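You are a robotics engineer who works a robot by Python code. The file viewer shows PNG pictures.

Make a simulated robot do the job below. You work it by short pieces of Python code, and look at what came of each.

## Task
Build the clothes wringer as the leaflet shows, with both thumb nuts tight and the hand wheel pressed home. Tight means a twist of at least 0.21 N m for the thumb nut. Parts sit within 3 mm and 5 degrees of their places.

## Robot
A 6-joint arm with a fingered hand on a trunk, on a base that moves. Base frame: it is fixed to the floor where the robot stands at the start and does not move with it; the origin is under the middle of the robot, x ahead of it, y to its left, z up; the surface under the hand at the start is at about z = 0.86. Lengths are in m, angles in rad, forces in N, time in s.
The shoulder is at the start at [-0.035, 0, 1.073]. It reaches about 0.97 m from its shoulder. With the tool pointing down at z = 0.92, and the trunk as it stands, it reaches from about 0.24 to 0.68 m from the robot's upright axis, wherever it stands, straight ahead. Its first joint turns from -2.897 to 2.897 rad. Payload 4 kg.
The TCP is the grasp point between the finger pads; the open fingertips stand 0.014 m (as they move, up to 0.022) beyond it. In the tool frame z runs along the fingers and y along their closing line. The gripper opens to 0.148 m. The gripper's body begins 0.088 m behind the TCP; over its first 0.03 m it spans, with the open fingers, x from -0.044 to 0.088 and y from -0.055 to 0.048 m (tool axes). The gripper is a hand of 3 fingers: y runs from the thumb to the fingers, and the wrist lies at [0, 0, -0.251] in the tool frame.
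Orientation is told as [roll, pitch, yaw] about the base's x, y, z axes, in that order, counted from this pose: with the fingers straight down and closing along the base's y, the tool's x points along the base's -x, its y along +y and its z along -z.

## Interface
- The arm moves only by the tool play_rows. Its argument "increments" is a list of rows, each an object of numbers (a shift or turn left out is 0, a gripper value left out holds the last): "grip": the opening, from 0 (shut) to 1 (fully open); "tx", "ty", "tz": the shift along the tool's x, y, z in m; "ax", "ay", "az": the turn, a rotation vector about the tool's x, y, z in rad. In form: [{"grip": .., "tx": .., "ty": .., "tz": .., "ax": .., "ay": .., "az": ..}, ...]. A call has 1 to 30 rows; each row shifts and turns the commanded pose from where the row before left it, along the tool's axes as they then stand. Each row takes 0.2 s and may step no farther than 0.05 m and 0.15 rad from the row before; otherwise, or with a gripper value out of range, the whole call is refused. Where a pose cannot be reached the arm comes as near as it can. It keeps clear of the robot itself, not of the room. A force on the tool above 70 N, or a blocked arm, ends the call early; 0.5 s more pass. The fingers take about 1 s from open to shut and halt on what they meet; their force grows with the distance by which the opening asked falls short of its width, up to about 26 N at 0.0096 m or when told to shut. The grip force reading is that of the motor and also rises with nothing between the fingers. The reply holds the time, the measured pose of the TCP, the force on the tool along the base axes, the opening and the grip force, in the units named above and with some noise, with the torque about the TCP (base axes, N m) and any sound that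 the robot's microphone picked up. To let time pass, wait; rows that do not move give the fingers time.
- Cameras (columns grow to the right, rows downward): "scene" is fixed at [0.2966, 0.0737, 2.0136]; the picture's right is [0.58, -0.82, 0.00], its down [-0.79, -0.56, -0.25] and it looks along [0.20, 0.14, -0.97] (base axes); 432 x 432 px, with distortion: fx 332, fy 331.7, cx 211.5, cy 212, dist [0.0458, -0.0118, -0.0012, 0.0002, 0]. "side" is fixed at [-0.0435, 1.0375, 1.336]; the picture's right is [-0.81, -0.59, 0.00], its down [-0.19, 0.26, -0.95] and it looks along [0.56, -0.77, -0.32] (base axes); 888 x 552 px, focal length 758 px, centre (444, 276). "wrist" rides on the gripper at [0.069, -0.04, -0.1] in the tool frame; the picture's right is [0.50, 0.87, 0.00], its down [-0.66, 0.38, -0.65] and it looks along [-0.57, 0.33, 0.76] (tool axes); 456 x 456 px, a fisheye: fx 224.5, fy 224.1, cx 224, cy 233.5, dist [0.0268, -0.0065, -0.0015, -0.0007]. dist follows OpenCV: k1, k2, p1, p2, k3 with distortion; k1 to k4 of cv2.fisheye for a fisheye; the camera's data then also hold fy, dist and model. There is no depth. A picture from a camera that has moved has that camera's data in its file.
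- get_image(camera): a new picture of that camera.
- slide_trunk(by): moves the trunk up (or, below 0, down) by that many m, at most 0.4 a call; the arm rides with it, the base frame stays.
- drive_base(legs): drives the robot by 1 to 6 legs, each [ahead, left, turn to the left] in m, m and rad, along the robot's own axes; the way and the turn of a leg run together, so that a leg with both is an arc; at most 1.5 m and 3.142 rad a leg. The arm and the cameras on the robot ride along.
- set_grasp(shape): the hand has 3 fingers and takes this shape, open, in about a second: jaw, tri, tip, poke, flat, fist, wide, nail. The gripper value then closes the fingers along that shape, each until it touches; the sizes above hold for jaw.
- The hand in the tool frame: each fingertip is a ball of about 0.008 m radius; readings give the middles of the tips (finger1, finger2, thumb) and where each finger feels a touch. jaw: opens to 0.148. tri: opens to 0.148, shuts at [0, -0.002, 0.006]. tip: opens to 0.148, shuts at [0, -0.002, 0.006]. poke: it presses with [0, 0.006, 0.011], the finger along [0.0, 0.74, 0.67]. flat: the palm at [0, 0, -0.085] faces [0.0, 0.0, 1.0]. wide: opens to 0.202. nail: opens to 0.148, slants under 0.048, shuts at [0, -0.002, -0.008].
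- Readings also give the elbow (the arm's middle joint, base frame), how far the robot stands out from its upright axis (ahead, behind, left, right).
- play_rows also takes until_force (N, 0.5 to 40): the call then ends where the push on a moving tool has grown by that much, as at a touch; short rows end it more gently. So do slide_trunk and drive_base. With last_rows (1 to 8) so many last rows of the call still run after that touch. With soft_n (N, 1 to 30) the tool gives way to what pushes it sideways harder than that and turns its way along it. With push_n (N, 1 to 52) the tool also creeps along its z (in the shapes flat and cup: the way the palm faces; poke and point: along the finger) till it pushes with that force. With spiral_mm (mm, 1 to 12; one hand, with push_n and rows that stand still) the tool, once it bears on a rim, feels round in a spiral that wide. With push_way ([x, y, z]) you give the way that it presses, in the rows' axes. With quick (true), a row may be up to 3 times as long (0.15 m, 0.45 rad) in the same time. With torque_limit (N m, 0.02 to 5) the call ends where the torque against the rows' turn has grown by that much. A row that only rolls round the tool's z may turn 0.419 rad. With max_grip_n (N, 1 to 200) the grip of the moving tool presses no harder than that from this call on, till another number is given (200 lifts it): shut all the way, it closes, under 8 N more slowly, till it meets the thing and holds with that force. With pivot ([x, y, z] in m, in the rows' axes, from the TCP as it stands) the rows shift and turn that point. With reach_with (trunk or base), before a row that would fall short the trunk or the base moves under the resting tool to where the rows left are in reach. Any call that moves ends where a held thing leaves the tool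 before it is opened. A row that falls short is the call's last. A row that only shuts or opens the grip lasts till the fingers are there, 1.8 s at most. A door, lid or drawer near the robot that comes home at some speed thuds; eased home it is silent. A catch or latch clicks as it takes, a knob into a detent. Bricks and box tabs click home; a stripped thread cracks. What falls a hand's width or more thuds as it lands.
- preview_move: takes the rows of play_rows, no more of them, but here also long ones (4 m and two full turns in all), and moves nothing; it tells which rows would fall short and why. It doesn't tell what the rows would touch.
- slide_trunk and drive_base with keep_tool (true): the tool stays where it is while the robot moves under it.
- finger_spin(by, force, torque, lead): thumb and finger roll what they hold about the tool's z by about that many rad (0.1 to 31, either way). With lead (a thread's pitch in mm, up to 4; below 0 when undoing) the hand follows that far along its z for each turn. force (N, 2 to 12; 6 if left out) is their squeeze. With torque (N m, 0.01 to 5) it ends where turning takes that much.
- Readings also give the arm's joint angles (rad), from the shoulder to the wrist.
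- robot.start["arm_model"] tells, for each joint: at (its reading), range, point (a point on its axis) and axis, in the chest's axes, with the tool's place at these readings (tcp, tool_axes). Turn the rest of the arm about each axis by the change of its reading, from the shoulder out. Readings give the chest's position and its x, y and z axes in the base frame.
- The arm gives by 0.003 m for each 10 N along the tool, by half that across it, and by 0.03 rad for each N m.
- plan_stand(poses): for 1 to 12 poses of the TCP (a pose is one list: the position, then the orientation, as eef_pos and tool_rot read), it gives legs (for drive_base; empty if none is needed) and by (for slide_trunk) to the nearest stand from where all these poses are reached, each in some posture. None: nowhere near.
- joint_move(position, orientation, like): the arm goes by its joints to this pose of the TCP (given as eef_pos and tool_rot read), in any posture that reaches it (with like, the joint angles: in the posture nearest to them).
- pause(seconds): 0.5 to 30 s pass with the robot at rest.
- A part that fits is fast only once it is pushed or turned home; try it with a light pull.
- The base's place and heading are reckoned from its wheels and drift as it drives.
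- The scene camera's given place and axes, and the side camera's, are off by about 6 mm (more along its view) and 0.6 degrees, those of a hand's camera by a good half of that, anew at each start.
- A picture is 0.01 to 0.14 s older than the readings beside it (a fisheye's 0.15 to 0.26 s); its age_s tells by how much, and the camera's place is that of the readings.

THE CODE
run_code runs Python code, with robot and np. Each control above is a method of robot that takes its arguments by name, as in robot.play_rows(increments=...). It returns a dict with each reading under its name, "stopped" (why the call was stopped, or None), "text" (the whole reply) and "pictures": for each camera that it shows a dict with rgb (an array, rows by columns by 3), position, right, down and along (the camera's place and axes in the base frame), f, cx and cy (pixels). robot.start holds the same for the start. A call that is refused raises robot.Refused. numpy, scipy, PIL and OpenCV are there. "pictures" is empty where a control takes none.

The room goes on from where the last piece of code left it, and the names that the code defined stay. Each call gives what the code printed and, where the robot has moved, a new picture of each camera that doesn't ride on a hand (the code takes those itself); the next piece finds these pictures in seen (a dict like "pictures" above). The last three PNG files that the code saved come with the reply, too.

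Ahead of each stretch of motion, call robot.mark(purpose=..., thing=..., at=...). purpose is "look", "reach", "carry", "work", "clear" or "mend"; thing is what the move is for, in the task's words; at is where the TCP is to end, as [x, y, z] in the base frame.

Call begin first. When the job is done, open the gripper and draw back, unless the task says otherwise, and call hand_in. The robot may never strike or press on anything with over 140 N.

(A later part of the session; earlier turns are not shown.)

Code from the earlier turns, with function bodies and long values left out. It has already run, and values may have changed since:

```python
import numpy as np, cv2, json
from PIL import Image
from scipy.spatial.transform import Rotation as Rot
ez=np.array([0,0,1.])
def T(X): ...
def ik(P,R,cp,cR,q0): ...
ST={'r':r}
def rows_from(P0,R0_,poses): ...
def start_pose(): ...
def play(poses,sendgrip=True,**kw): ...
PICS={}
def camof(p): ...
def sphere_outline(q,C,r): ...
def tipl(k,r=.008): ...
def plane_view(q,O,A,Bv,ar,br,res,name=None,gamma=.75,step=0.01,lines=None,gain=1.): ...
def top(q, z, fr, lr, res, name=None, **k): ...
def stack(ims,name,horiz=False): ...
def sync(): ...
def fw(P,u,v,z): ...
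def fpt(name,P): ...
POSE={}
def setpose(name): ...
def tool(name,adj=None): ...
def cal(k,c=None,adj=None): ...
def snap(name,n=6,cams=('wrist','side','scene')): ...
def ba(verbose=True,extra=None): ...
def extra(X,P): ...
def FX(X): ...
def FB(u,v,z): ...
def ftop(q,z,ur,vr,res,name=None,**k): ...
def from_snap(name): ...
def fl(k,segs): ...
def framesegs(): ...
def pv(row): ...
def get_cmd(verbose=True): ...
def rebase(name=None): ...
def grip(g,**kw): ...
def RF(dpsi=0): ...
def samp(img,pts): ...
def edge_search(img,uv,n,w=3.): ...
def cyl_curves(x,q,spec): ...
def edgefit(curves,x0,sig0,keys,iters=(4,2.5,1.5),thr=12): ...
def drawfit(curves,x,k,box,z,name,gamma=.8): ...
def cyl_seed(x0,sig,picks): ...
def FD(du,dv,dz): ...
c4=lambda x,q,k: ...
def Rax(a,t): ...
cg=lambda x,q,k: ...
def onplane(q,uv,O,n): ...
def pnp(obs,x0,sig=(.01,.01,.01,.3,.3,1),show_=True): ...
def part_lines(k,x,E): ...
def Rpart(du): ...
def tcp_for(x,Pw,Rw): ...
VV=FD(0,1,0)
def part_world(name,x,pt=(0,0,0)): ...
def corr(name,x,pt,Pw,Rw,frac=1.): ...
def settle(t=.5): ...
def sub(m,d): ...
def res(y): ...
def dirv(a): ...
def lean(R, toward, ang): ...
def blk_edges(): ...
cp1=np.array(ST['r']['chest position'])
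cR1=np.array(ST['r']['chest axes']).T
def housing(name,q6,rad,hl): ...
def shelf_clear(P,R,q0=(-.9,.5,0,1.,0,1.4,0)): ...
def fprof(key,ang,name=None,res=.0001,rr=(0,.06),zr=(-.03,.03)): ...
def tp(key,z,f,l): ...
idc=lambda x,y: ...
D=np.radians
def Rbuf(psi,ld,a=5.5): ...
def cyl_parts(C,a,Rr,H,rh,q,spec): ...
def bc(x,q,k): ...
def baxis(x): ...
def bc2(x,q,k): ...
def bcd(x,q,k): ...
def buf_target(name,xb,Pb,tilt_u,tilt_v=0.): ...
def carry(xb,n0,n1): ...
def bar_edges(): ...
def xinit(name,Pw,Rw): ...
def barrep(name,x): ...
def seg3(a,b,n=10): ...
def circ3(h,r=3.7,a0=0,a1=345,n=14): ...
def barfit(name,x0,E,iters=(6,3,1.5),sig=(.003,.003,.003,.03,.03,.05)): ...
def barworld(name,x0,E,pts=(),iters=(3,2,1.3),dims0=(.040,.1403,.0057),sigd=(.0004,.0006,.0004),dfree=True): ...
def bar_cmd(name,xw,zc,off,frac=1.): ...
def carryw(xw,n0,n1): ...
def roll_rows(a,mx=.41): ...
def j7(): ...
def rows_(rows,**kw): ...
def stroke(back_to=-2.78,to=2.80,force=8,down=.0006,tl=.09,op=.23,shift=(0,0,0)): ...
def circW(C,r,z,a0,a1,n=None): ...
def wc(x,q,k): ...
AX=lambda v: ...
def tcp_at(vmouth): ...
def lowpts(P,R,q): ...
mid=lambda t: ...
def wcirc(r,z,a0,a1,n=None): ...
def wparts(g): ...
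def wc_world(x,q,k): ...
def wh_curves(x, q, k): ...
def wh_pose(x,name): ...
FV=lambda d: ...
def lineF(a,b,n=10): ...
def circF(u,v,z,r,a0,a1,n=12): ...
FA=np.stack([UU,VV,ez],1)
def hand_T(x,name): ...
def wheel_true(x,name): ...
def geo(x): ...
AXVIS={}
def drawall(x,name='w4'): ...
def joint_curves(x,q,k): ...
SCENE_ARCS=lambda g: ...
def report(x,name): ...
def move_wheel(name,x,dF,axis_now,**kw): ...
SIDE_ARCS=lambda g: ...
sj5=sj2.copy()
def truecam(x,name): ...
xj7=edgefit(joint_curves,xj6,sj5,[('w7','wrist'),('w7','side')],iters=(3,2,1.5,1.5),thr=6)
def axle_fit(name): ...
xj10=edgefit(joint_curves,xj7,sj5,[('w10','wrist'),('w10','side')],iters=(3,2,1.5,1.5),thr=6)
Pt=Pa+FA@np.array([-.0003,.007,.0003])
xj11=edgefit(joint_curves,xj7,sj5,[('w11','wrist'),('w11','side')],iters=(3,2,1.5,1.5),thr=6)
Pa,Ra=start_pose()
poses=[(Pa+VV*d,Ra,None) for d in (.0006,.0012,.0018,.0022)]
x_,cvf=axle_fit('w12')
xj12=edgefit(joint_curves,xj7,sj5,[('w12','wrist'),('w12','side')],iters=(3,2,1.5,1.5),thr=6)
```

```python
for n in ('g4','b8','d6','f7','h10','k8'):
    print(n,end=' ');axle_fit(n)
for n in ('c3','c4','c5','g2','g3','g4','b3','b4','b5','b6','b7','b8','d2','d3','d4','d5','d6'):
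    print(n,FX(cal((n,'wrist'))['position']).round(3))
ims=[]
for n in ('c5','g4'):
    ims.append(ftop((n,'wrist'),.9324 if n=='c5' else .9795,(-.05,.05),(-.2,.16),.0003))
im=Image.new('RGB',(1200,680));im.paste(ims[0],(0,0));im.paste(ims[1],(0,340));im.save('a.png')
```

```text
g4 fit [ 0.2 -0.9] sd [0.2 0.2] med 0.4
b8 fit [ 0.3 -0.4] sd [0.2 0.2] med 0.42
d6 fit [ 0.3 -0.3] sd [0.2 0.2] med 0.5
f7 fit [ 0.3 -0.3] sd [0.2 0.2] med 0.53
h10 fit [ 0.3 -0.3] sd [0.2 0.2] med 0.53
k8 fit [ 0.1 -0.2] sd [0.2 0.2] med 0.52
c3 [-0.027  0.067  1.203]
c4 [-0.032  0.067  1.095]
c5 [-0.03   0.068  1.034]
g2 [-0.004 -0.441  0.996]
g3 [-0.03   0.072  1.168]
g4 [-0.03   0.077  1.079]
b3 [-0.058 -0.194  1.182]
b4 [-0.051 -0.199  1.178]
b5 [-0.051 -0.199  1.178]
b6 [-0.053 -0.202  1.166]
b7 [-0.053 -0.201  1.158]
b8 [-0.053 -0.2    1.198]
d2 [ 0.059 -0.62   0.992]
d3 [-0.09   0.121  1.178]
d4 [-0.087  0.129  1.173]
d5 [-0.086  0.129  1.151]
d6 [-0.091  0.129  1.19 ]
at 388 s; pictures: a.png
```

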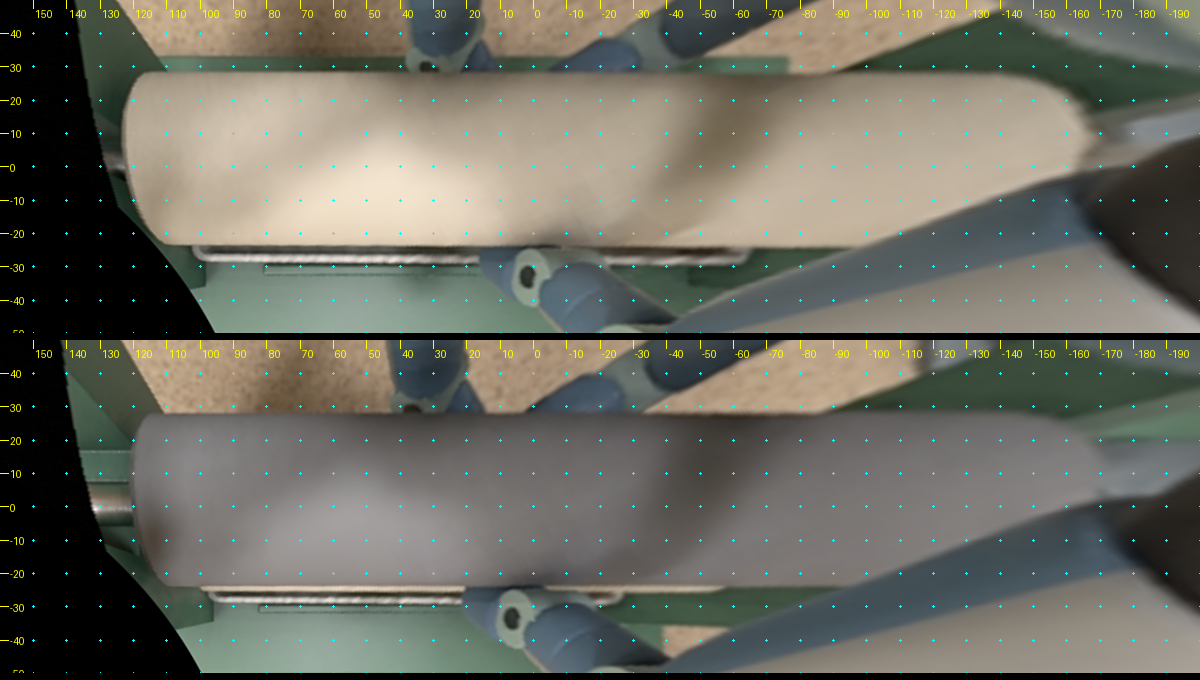

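```python
for (n,c) in list(PICS):
    if c=='wrist' and n in POSE and n[0] in 'defhijk':
        print(n,FX(cal((n,'wrist'))['position']).round(3),end=' | ')
ims=[]
for n,vr in (('d4',(.07,.16)),('d6',(.07,.16))):
    ims.append(ftop((n,'wrist'),.9795,(-.06,.05),vr,.00015,gamma=.65))
im=Image.new('RGB',(1210,740));im.paste(ims[0],(0,0));im.paste(ims[1],(605,0));im.save('a.png')
```

```text
d1 [ 0.054 -0.613  1.034] | d2 [ 0.059 -0.62   0.992] | d3 [-0.09   0.121  1.178] | d4 [-0.087  0.129  1.173] | d5 [-0.086  0.129  1.151] | d6 [-0.091  0.129  1.19 ] | e1 [ 0.011 -0.692  1.016] | e2 [ 0.009 -0.696  0.991] | e3 [ 0.011 -0.693  0.994] | e4 [-0.094  0.13   1.166] | e5 [-0.11   0.128  1.147] | e6 [-0.111  0.127  1.144] | e7 [-0.11   0.127  1.142] | e8 [-0.11   0.126  1.138] | e9 [-0.114  0.128  1.179] | f1 [-0.014 -0.791  1.027] | f2 [-0.016 -0.789  1.003] | f3 [-0.016 -0.789  1.003] | f4 [-0.037 -0.2    1.174] | f5 [-0.029 -0.205  1.168] | f6 [-0.03  -0.204  1.161] | f7 [-0.03  -0.204  1.205] | h1 [ 0.022 -0.514  1.011] | h2 [ 0.022 -0.514  1.01 ] | h3 [ 0.022 -0.515  1.045] | h4 [ 0.022 -0.515  1.045] | h5 [ 0.022 -0.515  1.045] | h6 [ 0.022 -0.515  1.045] | h7 [ 0.022 -0.506  1.01 ] | h8 [ 0.085 -0.445  1.025] | h9 [ 0.088 -0.444  0.992] | h10 [ 0.086 -0.445  1.033] | i1 [-0.02   0.073  1.179] | i2 [-0.023  0.073  1.175] | i3 [-0.024  0.074  1.155] | i4 [-0.024  0.074  1.154] | j1 [ 0.012 -0.607  1.018] | j2 [ 0.011 -0.606  0.991] | j3 [-0.024 -0.192  1.196] | j4 [-0.022 -0.193  1.187] | j5 [-0.022 -0.192  1.178] | j6 [ 0.078 -0.063  1.177] | j7 [ 0.109 -0.14   1.175] | j8 [ 0.094 -0.074  1.174] | j9 [ 0.004 -0.05   1.172] | k1 [ 0.047 -0.755  1.021] | k2 [ 0.044 -0.753  0.992] | k3 [-0.056  0.048  1.196] | k4 [-0.058  0.051  1.187] | k5 [-0.059  0.05   1.176] | k6 [0.05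  0.149 1.174] | k7 [0.051 0.15  1.173] | k8 [0.053 0.145 1.173] |
at 388 s; pictures: a.png
```

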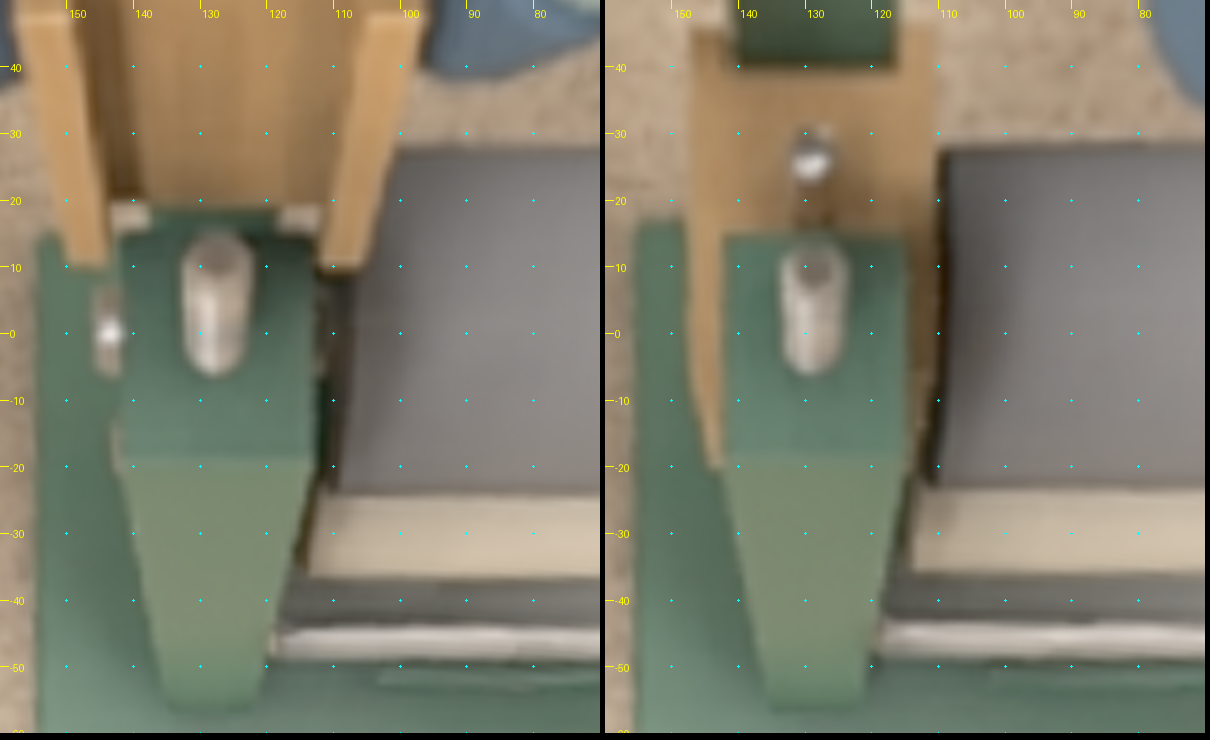

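```python
ims=[]
for n,vr in (('b3',(-.17,-.08)),('b8',(-.17,-.08))):
    ims.append(ftop((n,'wrist'),.9795,(-.06,.05),vr,.00015,gamma=.65))
im=Image.new('RGB',(1210,740));im.paste(ims[0],(0,0));im.paste(ims[1],(605,0));im.save('a.png')
ims=[]
for n,vr in (('j7',(-.17,-.08)),('k7',(.08,.17))):
    ims.append(ftop((n,'wrist'),.9795,(-.06,.08),vr,.00015,gamma=.65))
im=Image.new('RGB',(1210,940));im.paste(ims[0],(0,0));im.paste(ims[1],(605,0));im.save('b.png')
ims=[]
for n,vr in (('g2',None),('c2',None)):
    pass
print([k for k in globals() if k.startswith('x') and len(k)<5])
```

```text
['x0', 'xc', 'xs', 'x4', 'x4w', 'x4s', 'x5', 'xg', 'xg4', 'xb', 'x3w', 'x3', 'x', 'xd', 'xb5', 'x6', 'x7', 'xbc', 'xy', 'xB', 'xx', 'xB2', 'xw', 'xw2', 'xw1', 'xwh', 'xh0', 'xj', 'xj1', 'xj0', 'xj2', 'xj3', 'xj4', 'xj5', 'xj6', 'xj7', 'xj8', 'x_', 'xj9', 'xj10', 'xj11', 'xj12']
at 388 s; pictures: a.png, b.png
```

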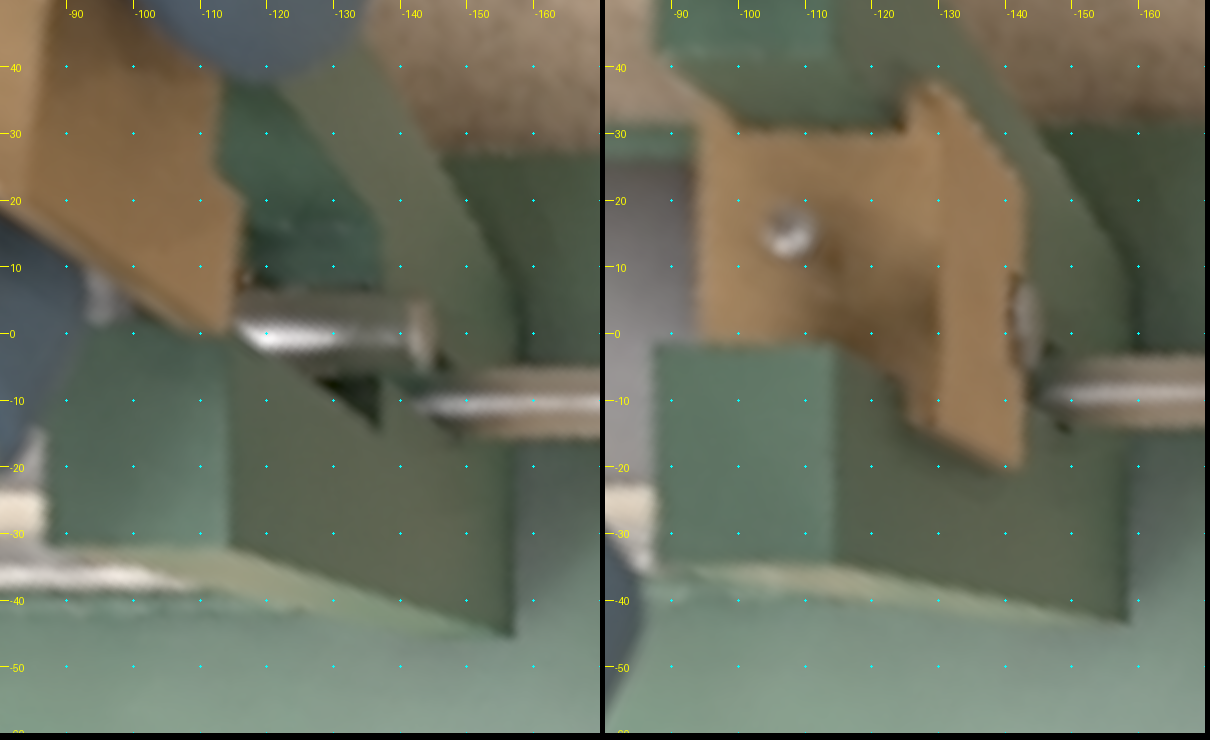

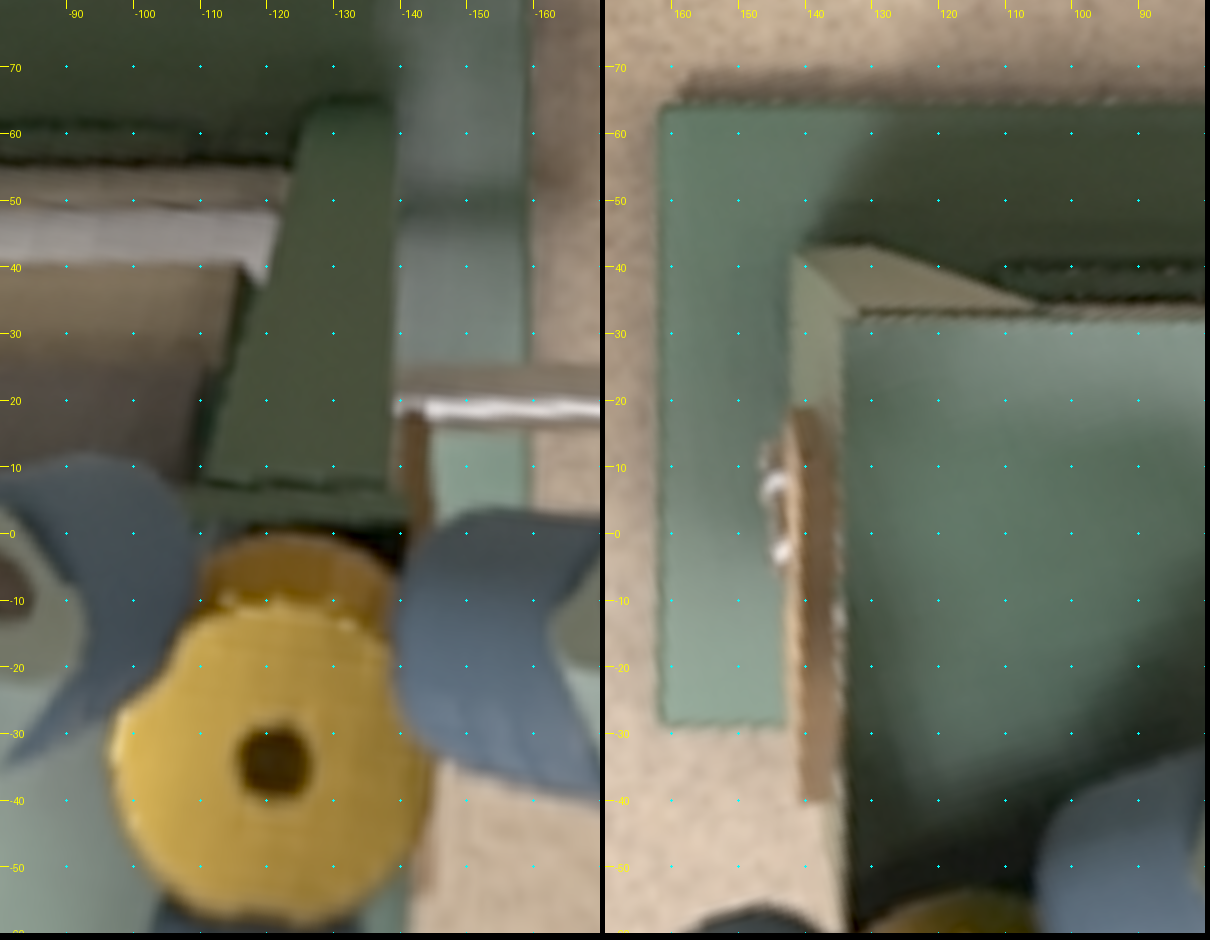

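```python
Pm,Rm=tool('w12');Pw_,Rw_=wh_pose(xj12[6:11],'w12')
kc=Rm.T@(Pw_+Rw_[:,2]*.029-Pm);print('knob centre in tool (camera)',kc.round(4),'axis',(Rm.T@Rw_[:,2]).round(3))
tp=np.array([[.0161,.0089],[-.0176,.0096],[-.0001,-.0197]]);u_=tp/np.linalg.norm(tp,axis=1)[:,None];rr=np.linalg.norm(tp,axis=1)
ct=2/3*((rr-rr.mean())[:,None]*u_).sum(0);print('touch',ct.round(4))
Pa,Ra=start_pose()
kc2=np.r_[(kc[:2]+ct)/2,kc[2]];Cax=Pa+Ra@kc2
def rolled(P,R,C,th,dv):
    Q=Rot.from_rotvec(VV*th).as_matrix();return C+Q@(P-C)+VV*dv,Q@R
poses=[(*rolled(Pa,Ra,Cax,D(a),dv),None) for a,dv in ((0,-.0012),(-1,-.0025),(-4,-.0033),(-9,-.0034),(-15,-.0035),(-21,-.0037),(-27,-.0039),(-33,-.004),(-38,-.004),(-40,-.004))]
q_=np.array(ST['r']['joint angles'])
for P,R,g in poses[::3]:
    q_=ik(P,R,cp1,cR1,q_)[0];print(q_.round(2),lowpts(P+FA@np.array([0,-.005,-.006]),R,q_))
print(robot.preview_move(increments=rows_from(Pa,Ra,poses))['text'])
```

```text
knob centre in tool (camera) [-0.001   0.0004  0.0137] axis [-0.093  0.054 -0.994]
touch [-0.001  -0.0003]
[ 0.13  0.67  0.    2.06  1.38  1.53 -0.81] (np.float64(0.016), np.float64(0.89))
[ 0.13  0.66  0.    2.08  1.39  1.52 -0.98] (np.float64(0.016), np.float64(0.89))
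[ 0.14  0.66  0.    2.1   1.42  1.52 -1.32] (np.float64(0.016), np.float64(0.889))
[ 0.14  0.67  0.    2.12  1.44  1.53 -1.56] (np.float64(0.014), np.float64(0.888))
every row is in reach
fingertips at the last pose, as now bent (base frame): [[0.5, 0.405, 0.958], [0.507, 0.404, 0.925], [0.475, 0.399, 0.937]]
at 388 s; pictures: scene, side
```

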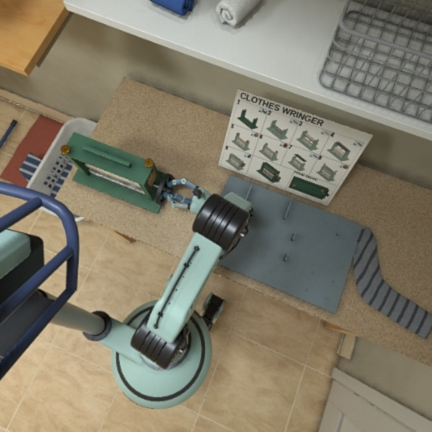

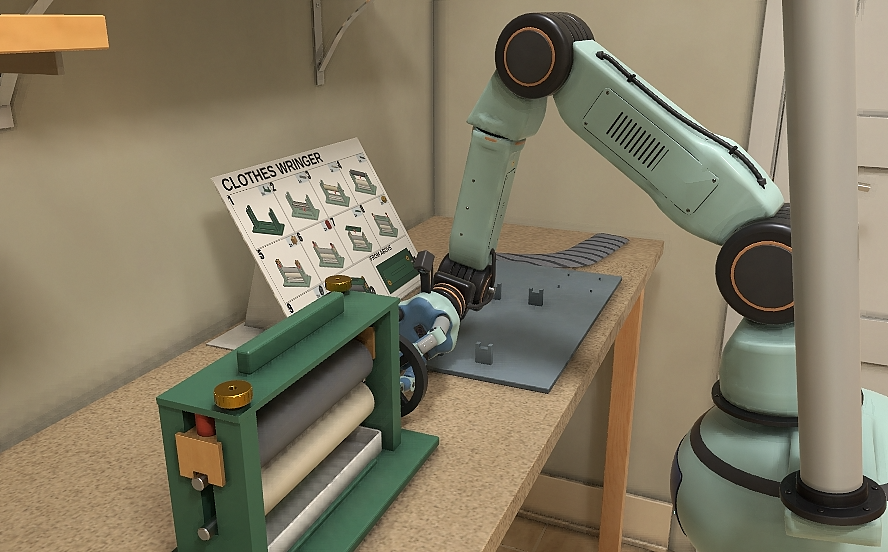

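```python
poses=[(*rolled(Pa,Ra,Cax,D(a),dv),None) for a,dv in ((0,-.0012),(-1,-.0024),(-4,-.0031),(-9,-.0033),(-15,-.0034),(-21,-.0036),(-27,-.0038),(-32,-.0039),(-35,-.0039))]
robot.mark(purpose='mend',thing='cream roller',at=[float(x) for x in poses[-1][0]])
r=play(poses,sendgrip=False)
settle(.5);snap('w13',n=8);rebase('w13')
x_,cvf=axle_fit('w13')
drawfit(cvf,x_,('w13','side'),(160,430,270,552),8,'a.png',gamma=.7)
Image.fromarray(PICS['w13','wrist']['rgb']).resize((912,912),Image.BICUBIC).save('b.png')
```

```text
t 390.0 stopped None TCP(flz) [0.5711 0.2828 0.9406] rot [ 44.    82.91 -47.94] F(flz) [-1.7  4.2  0. ] M [0.084 0.053 0.05 ]
   opening: 0.0281 | grasp_force: 26.2 | fingertips: [[0.0161, 0.0089, 0.0049], [-0.0176, 0.0096, 0.0049], [-0.0001, -0.0202, 0.0043]] | touch: [[0.0124, 0.0056, 0.0044], [-0.0137, 0.0075, 0.0039], [-0.0014, -0.0159, 0.0049]] | joint angles: [0.133, 0.667, 0.0, 2.112, 1.438, 1.529, -1.468] | joints allow a turn about the tool's z of: [4.363, -1.396] | trunk [-0.225, 0.092]
t 390.5 stopped None TCP(flz) [0.5711 0.2827 0.9406] rot [ 44.    82.91 -47.94] F(flz) [-2.2  4.1 -0.5] M [0.078 0.075 0.04 ]
   mean force: [-3.15, 3.4, -0.18] | opening: 0.0277 | grasp_force: 25.5 | fingertips: [[0.0161, 0.0089, 0.0049], [-0.0176, 0.0096, 0.0049], [-0.0001, -0.0202, 0.0043]] | touch: [[0.0121, 0.0059, 0.005], [-0.0134, 0.0068, 0.0037], [-0.001, -0.0148, 0.0043]] | joint angles: [0.133, 0.667, 0.0, 2.112, 1.436, 1.529, -1.468] | trunk [-0.225, 0.092]
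w13 pose [0.5707 0.2818 0.9409] [ 43.99  82.89 -47.99]
cmd [0.5705 0.2797 0.9411] [ 43.15  82.72 -48.94] fit 0.0008
  measured-commanded [ 0.2  2.2 -0.1] [0.19 0.03 0.12]
fit [1.6 0.7] sd [0.2 0.2] med 0.55
at 390 s; pictures: scene, side, a.png, b.png
```

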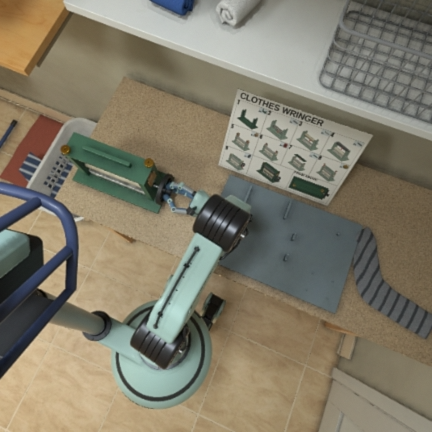

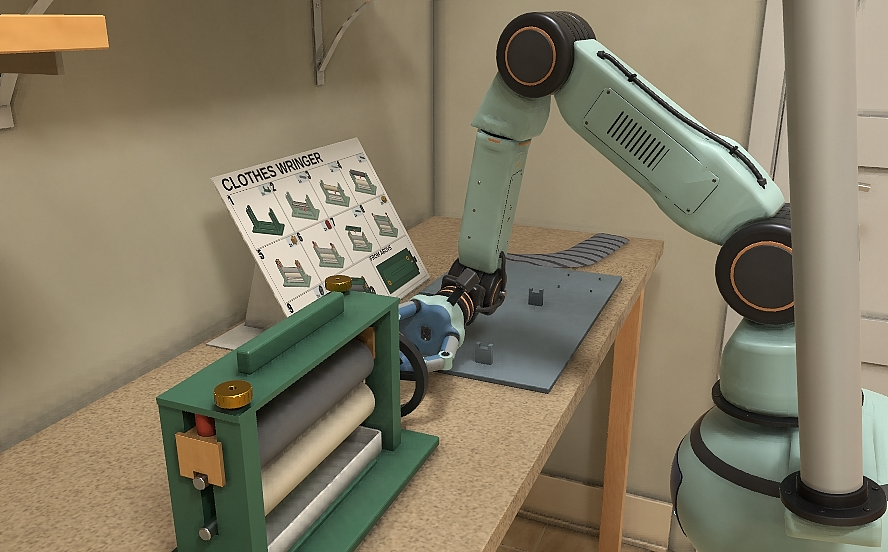

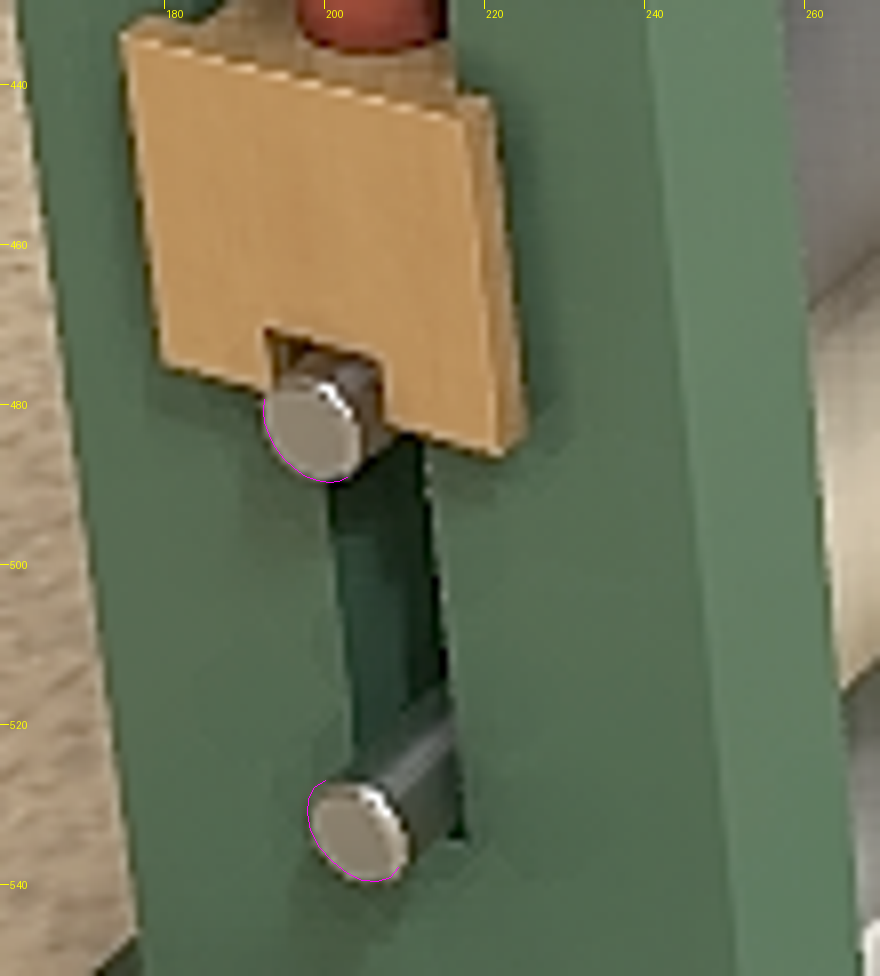

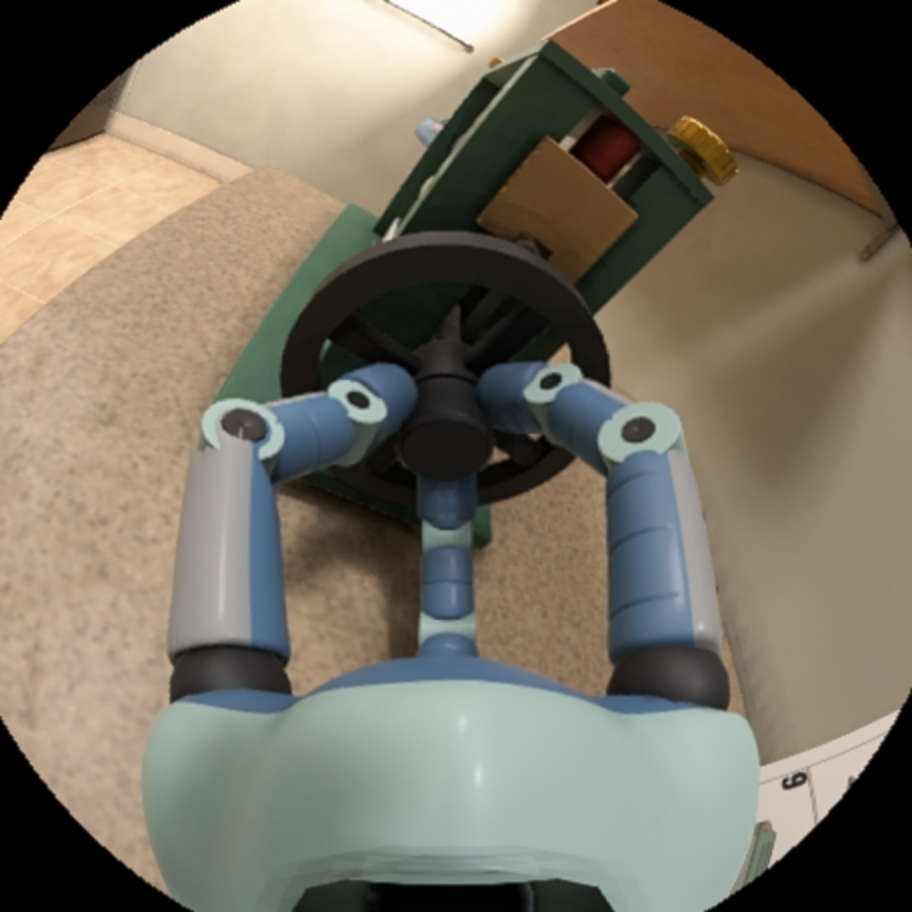

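```python
def axle_fit2(name):
    def c_(x,q,k):
        return [circF(x[2],.145+x[0],.9324,.006+x[4],-175,70,24),circF(x[3],.145+x[1],.9795,.006+x[4],-150,30,18)]
    print(name,end=' ');return edgefit(c_,[.001,.001,0,0,0],[.005,.005,.002,.002,.0001],[(name,'side')],iters=(2.5,1.5,1.2),thr=8),c_
def body_fit(name):
    def c_(x,q,k):
        return [circF(0,-.110+x[0],.9324,.0232,115,200,12),circF(0,-.110+x[1],.9795,.0232,175,225,8)]
    print(name,'body',end=' ');return edgefit(c_,[.002,.002],[.005,.005],[(name,'side')],iters=(2.5,1.5,1.2),thr=8),c_
for n in ('k8','w4','w7','w8','w12','w13'):
    x_,c_=axle_fit2(n);xb_,cb_=body_fit(n)
drawfit(c_,x_,('w13','side'),(180,465,230,550),11,'a.png',gamma=.7)
drawfit(cb_,xb_,('w13','side'),(320,320,420,450),7,'b.png',gamma=.7)
```

```text
k8 fit [ 0.1 -0.4  0.2  0.6 -0.2] sd [0.2 0.3 0.2 0.2 0.1] med 0.33
k8 body fit [0.6 1.3] sd [0.3 0.6] med 0.13
w4 fit [ 0.1 -0.3  0.2  0.6 -0.2] sd [0.2 0.3 0.2 0.3 0.1] med 0.31
w4 body fit [0.6 1.3] sd [0.3 0.6] med 0.13
w7 fit [ 0.  -0.4  0.3  0.6 -0.1] sd [0.2 0.3 0.2 0.2 0.1] med 0.35
w7 body fit [0.8 1.4] sd [0.3 0.6] med 0.13
w8 fit [ 2.5  1.8 -0.   0.5 -0.1] sd [0.2 0.3 0.2 0.2 0.1] med 0.31
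w8 body fit [3.1 3.4] sd [0.3 0.6] med 0.17
w12 fit [ 2.5  1.8 -0.   0.5 -0.1] sd [0.2 0.2 0.2 0.2 0.1] med 0.29
w12 body fit [3.1 3.4] sd [0.3 0.6] med 0.16
w13 fit [ 2.3  0.8 -1.   0.3 -0.2] sd [0.2 0.3 0.2 0.3 0.1] med 0.37
w13 body fit [1.9 1. ] sd [0.3 0.6] med 0.19
at 390 s; pictures: a.png, b.png
```

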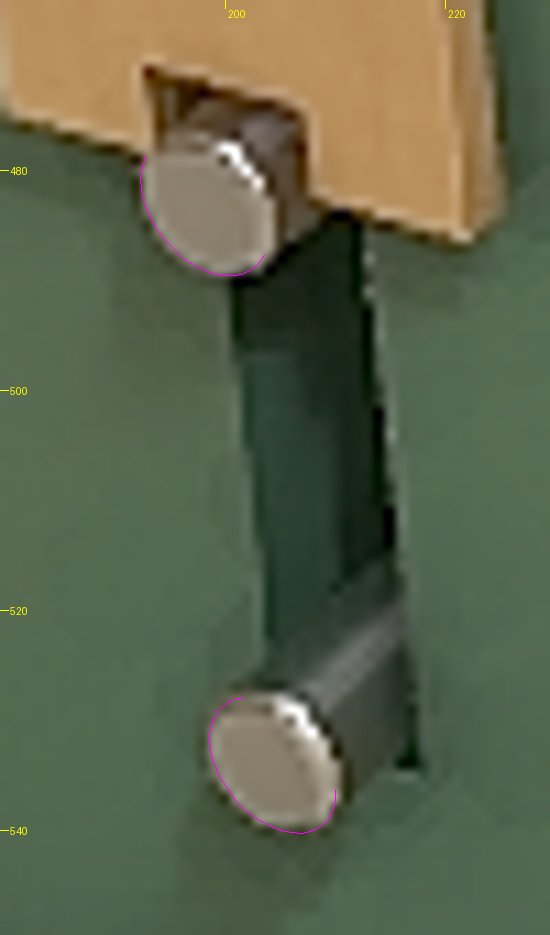

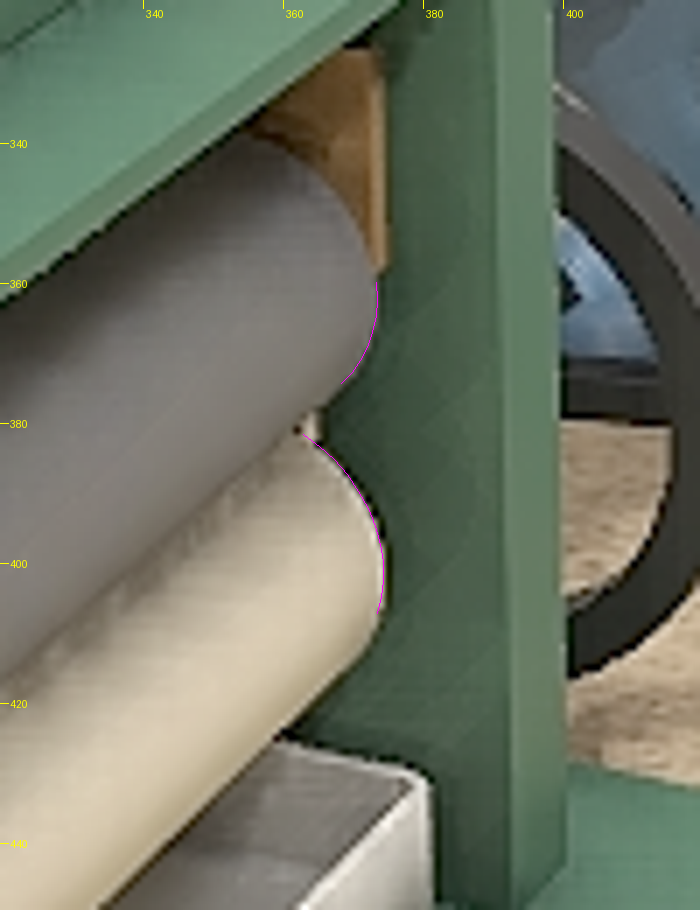

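```python
Pb,Rb=start_pose()
Cb=Pb+Rb@kc2
seq=((1,-.0005),(4,-.0009),(10,-.001),(17,-.0011),(25,-.0012),(33,-.0014),(41,-.0015),(49,-.0017),(57,-.0018),(64,-.0019),(68,-.002),(70,-.002))
poses=[(*rolled(Pb,Rb,Cb,D(a),dv),None) for a,dv in seq]
q_=np.array(ST['r']['joint angles']);cl=[]
for P,R,g in poses:
    q_=ik(P,R,cp1,cR1,q_)[0];cl.append(lowpts(P+FA@np.array([0,-.005,-.006]),R,q_)[0])
print(cl)
assert min(cl)>=.006
robot.mark(purpose='mend',thing='cream roller',at=[float(x) for x in poses[-1][0]])
r=play(poses,sendgrip=False)
settle(.5);snap('w14',n=8);rebase('w14')
x_,c_=axle_fit2('w14');xb_,cb_=body_fit('w14')
drawfit(c_,x_,('w14','side'),(160,430,270,552),8,'a.png',gamma=.7)
Image.fromarray(PICS['w14','wrist']['rgb']).resize((912,912),Image.BICUBIC).save('b.png')
```

```text
[np.float64(0.016), np.float64(0.017), np.float64(0.016), np.float64(0.016), np.float64(0.016), np.float64(0.016), np.float64(0.015), np.float64(0.014), np.float64(0.012), np.float64(0.011), np.float64(0.01), np.float64(0.009)]
t 393.4 stopped None TCP(flz) [0.573  0.2764 0.9413] rot [ -84.57   24.52 -172.9 ] F(flz) [-0.3 -0.  -1.1] M [0.009 0.039 0.   ]
   opening: 0.0279 | grasp_force: 26.1 | fingertips: [[0.0161, 0.0089, 0.0049], [-0.0172, 0.0104, 0.0048], [0.0003, -0.0189, 0.0046]] | touch: [[0.012, 0.0058, 0.0045], [-0.0141, 0.0077, 0.0041], [-0.0018, -0.0148, 0.0056]] | joint angles: [0.127, 0.703, 0.0, 1.997, 1.319, 1.574, -0.168] | joints allow a turn about the tool's z of: [3.142, -2.793] | heard: pop | trunk [-0.225, 0.092]
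t 393.9 stopped None TCP(flz) [0.5728 0.2769 0.9413] rot [ -84.45   24.58 -172.84] F(flz) [ 0.3  0.4 -0.9] M [-0.002 -0.01   0.01 ]
   mean force: [-0.11, -0.1, -0.98] | opening: 0.0279 | grasp_force: 26.1 | fingertips: [[0.0161, 0.0089, 0.0049], [-0.0172, 0.0104, 0.0048], [0.0003, -0.0189, 0.0046]] | touch: [[0.0116, 0.0055, 0.0053], [-0.0136, 0.0074, 0.004], [-0.0006, -0.0151, 0.0045]] | joint angles: [0.127, 0.702, 0.0, 1.997, 1.319, 1.573, -0.169] | trunk [-0.225, 0.092]
w14 pose [0.5732 0.2763 0.9413] [ -84.49   24.56 -172.81]
cmd [0.5728 0.2775 0.941 ] [ -84.51   24.56 -172.77] fit 0.0007
  measured-commanded [ 0.4 -1.2  0.3] [-0.02  0.   -0.04]
w14 fit [ 2.1  1.3  0.4  0.7 -0.1] sd [0.2 0.3 0.2 0.2 0.1] med 0.26
w14 body fit [3.1 2.9] sd [0.3 0.6] med 0.17
at 394 s; pictures: scene, side, a.png, b.png
```

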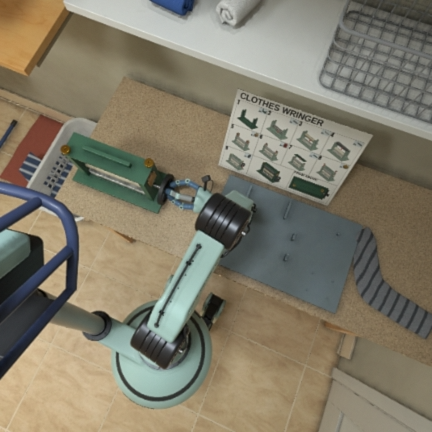

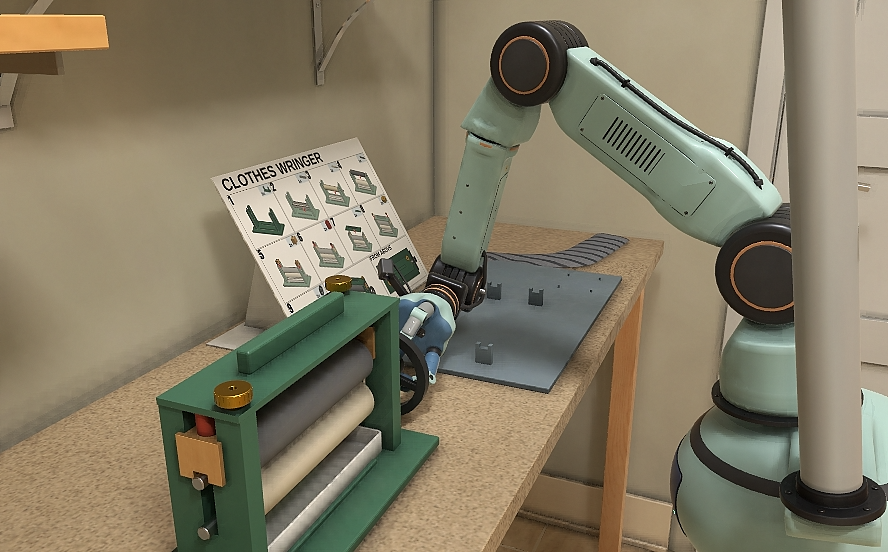

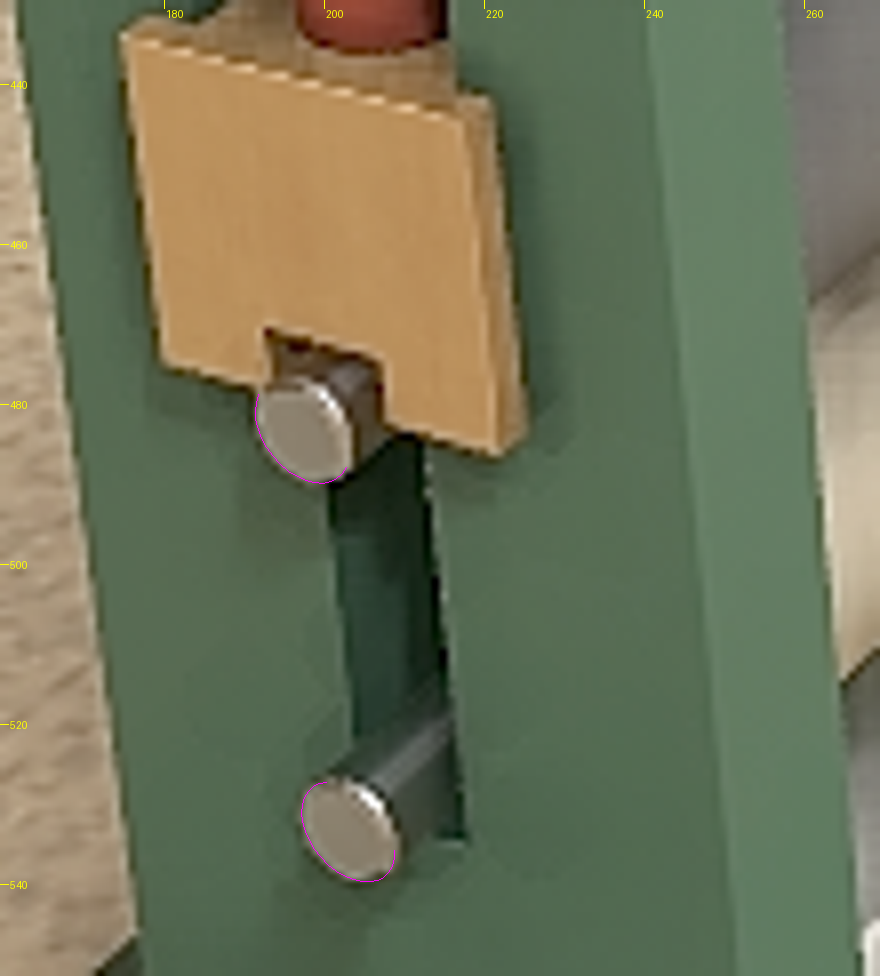

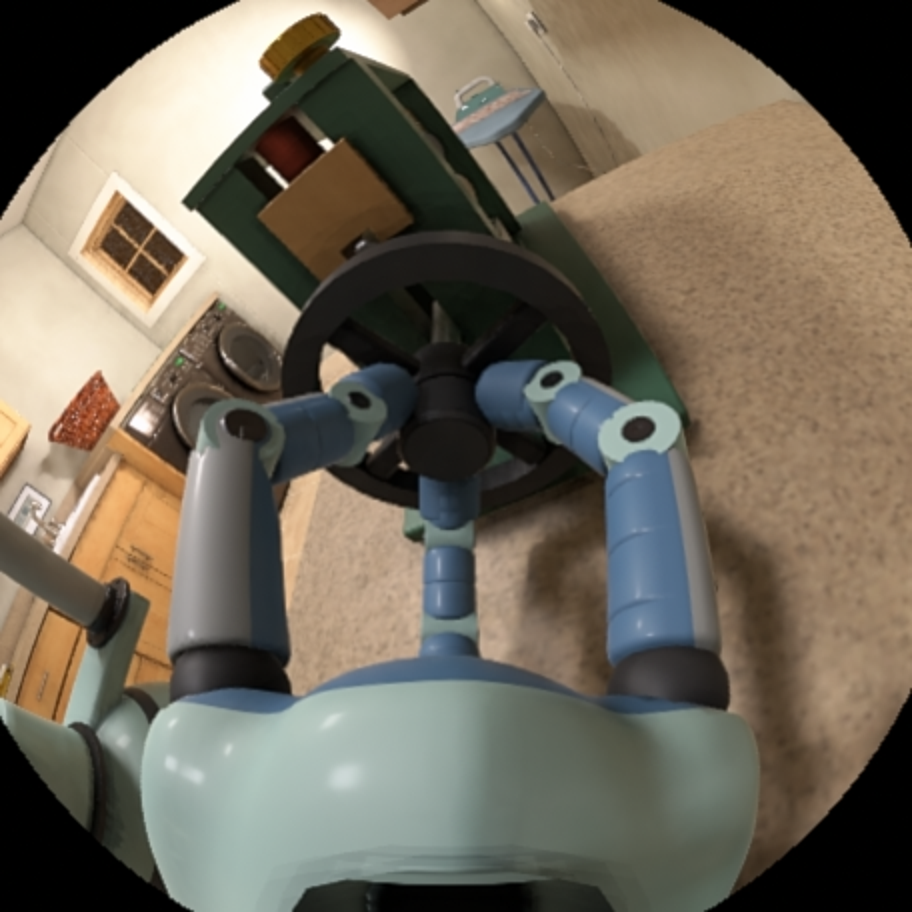

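```python
Pc,Rc=start_pose();Cc=Pc+Rc@kc2
seq=((-2,.0004),(-7,.001),(-14,.0017),(-21,.0024),(-28,.003),(-33,.0036),(-35,.0042))
poses=[(*rolled(Pc,Rc,Cc,D(a),dv),None) for a,dv in seq]
print(T(poses[-1][0]))
robot.mark(purpose='mend',thing='hand wheel',at=[float(x) for x in poses[-1][0]+.001*VV])
Pe,Re=poses[-1][:2]
poses+=[(Pe+VV*d,Re,None) for d in (.0007,.0014,.002,.0026,.0032,.0037)]
r=play(poses,sendgrip=False,until_force=6.5)
settle(.5);snap('w15',n=8);rebase('w15')
x_,c_=axle_fit2('w15');xb_,cb_=body_fit('w15')
AXVIS['w15']=False
xj15=edgefit(joint_curves,xj7,sj5,[('w15','wrist'),('w15','side')],iters=(3,2,1.5,1.5),thr=6);report(xj15,'w15')
drawfit(joint_curves,xj15,('w15','wrist'),(110,0,340,270),4,'a.png',gamma=.6)
```

```text
[0.5715 0.2817 0.9417]
t 397.2 stopped stopped in row 13: the force on the tool changed by as much as was asked; the commanded pose now lies on the row's line, as far along as the tool got TCP(flz) [0.5727 0.283  0.9431] rot [ -77.18   58.96 -167.74] F(flz) [ 0.2 -1.9 -0.6] M [-0.01   0.002 -0.03 ]
   opening: 0.0282 | grasp_force: 25.5 | fingertips: [[0.0161, 0.0089, 0.0049], [-0.0183, 0.0092, 0.0048], [-0.0001, -0.0204, 0.0057]] | touch: [[0.0118, 0.0075, 0.0054], [-0.0143, 0.0069, 0.0042], [-0.0012, -0.0151, 0.005]] | joint angles: [0.122, 0.665, 0.0, 2.065, 1.381, 1.52, -0.803] | joints allow a turn about the tool's z of: [3.665, -2.094] | stopped in row 13: the force on the tool changed by as much as was asked; the commanded pose now lies on the row's line, as far along as the tool got | trunk [-0.225, 0.092]
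t 397.8 stopped None TCP(flz) [0.5727 0.283  0.9431] rot [ -77.18   58.96 -167.74] F(flz) [-0.4 -1.7 -0.7] M [-0.01   0.002  0.02 ]
   mean force: [0.03, -1.38, -0.5] | opening: 0.0281 | grasp_force: 26.2 | fingertips: [[0.0161, 0.0089, 0.0049], [-0.0183, 0.0092, 0.0048], [-0.0001, -0.0204, 0.0057]] | touch: [[0.0113, 0.0071, 0.0049], [-0.0147, 0.0075, 0.0038], [-0.0013, -0.0155, 0.005]] | joint angles: [0.122, 0.665, 0.0, 2.065, 1.381, 1.52, -0.803] | trunk [-0.225, 0.092]
w15 pose [0.5722 0.282  0.9416] [ -77.17   58.93 -167.74]
cmd [0.5723 0.2826 0.9418] [ -77.62   59.25 -167.95] fit 0.001
  measured-commanded [-0.1 -0.6 -0.2] [-0.29  0.26 -0.17]
w15 fit [ 2.1  1.3  0.4  0.7 -0.1] sd [0.2 0.3 0.2 0.2 0.1] med 0.31
w15 body fit [3.2 3. ] sd [0.3 0.6] med 0.1
fit [  1.5  -5.   -6.1  -0.2  -4.9  24.4  -0.4   1.4   1.8 -85.3  -3.   -0.8
  -0.8  -0.1   0.3  -0.4  -0.1  -0.2   0.    1.8   0.3   1.5   1.   -0.2
   0.    0.   -0.1   0.    0.    0.8   0.6] sd [0.6 0.5 0.5 6.4 3.2 9.4 0.1 0.2 0.3 4.1 5.2 0.1 0.1 0.2 0.2 0.2 0.2 0.2
 0.2 6.  1.  0.5 0.2 0.2 2.  2.  0.3 0.3 0.5 0.3 0.2] med 0.31
mouth [   1.3 -157.8  932.1] axis [ 0.0292 -0.9991  0.0298] axle end [   0.3 -179.2  932.4] {'Ro': np.float64(56.1), 'Ri': np.float64(45.0), 'zt': np.float64(18.9), 'zb': np.float64(6.6), 'Rk': np.float64(15.4), 'zk': np.float64(38.7), 'Rh': np.float64(14.8), 'z0': np.float64(0.0)}
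at 398 s; pictures: scene, side, a.png
```

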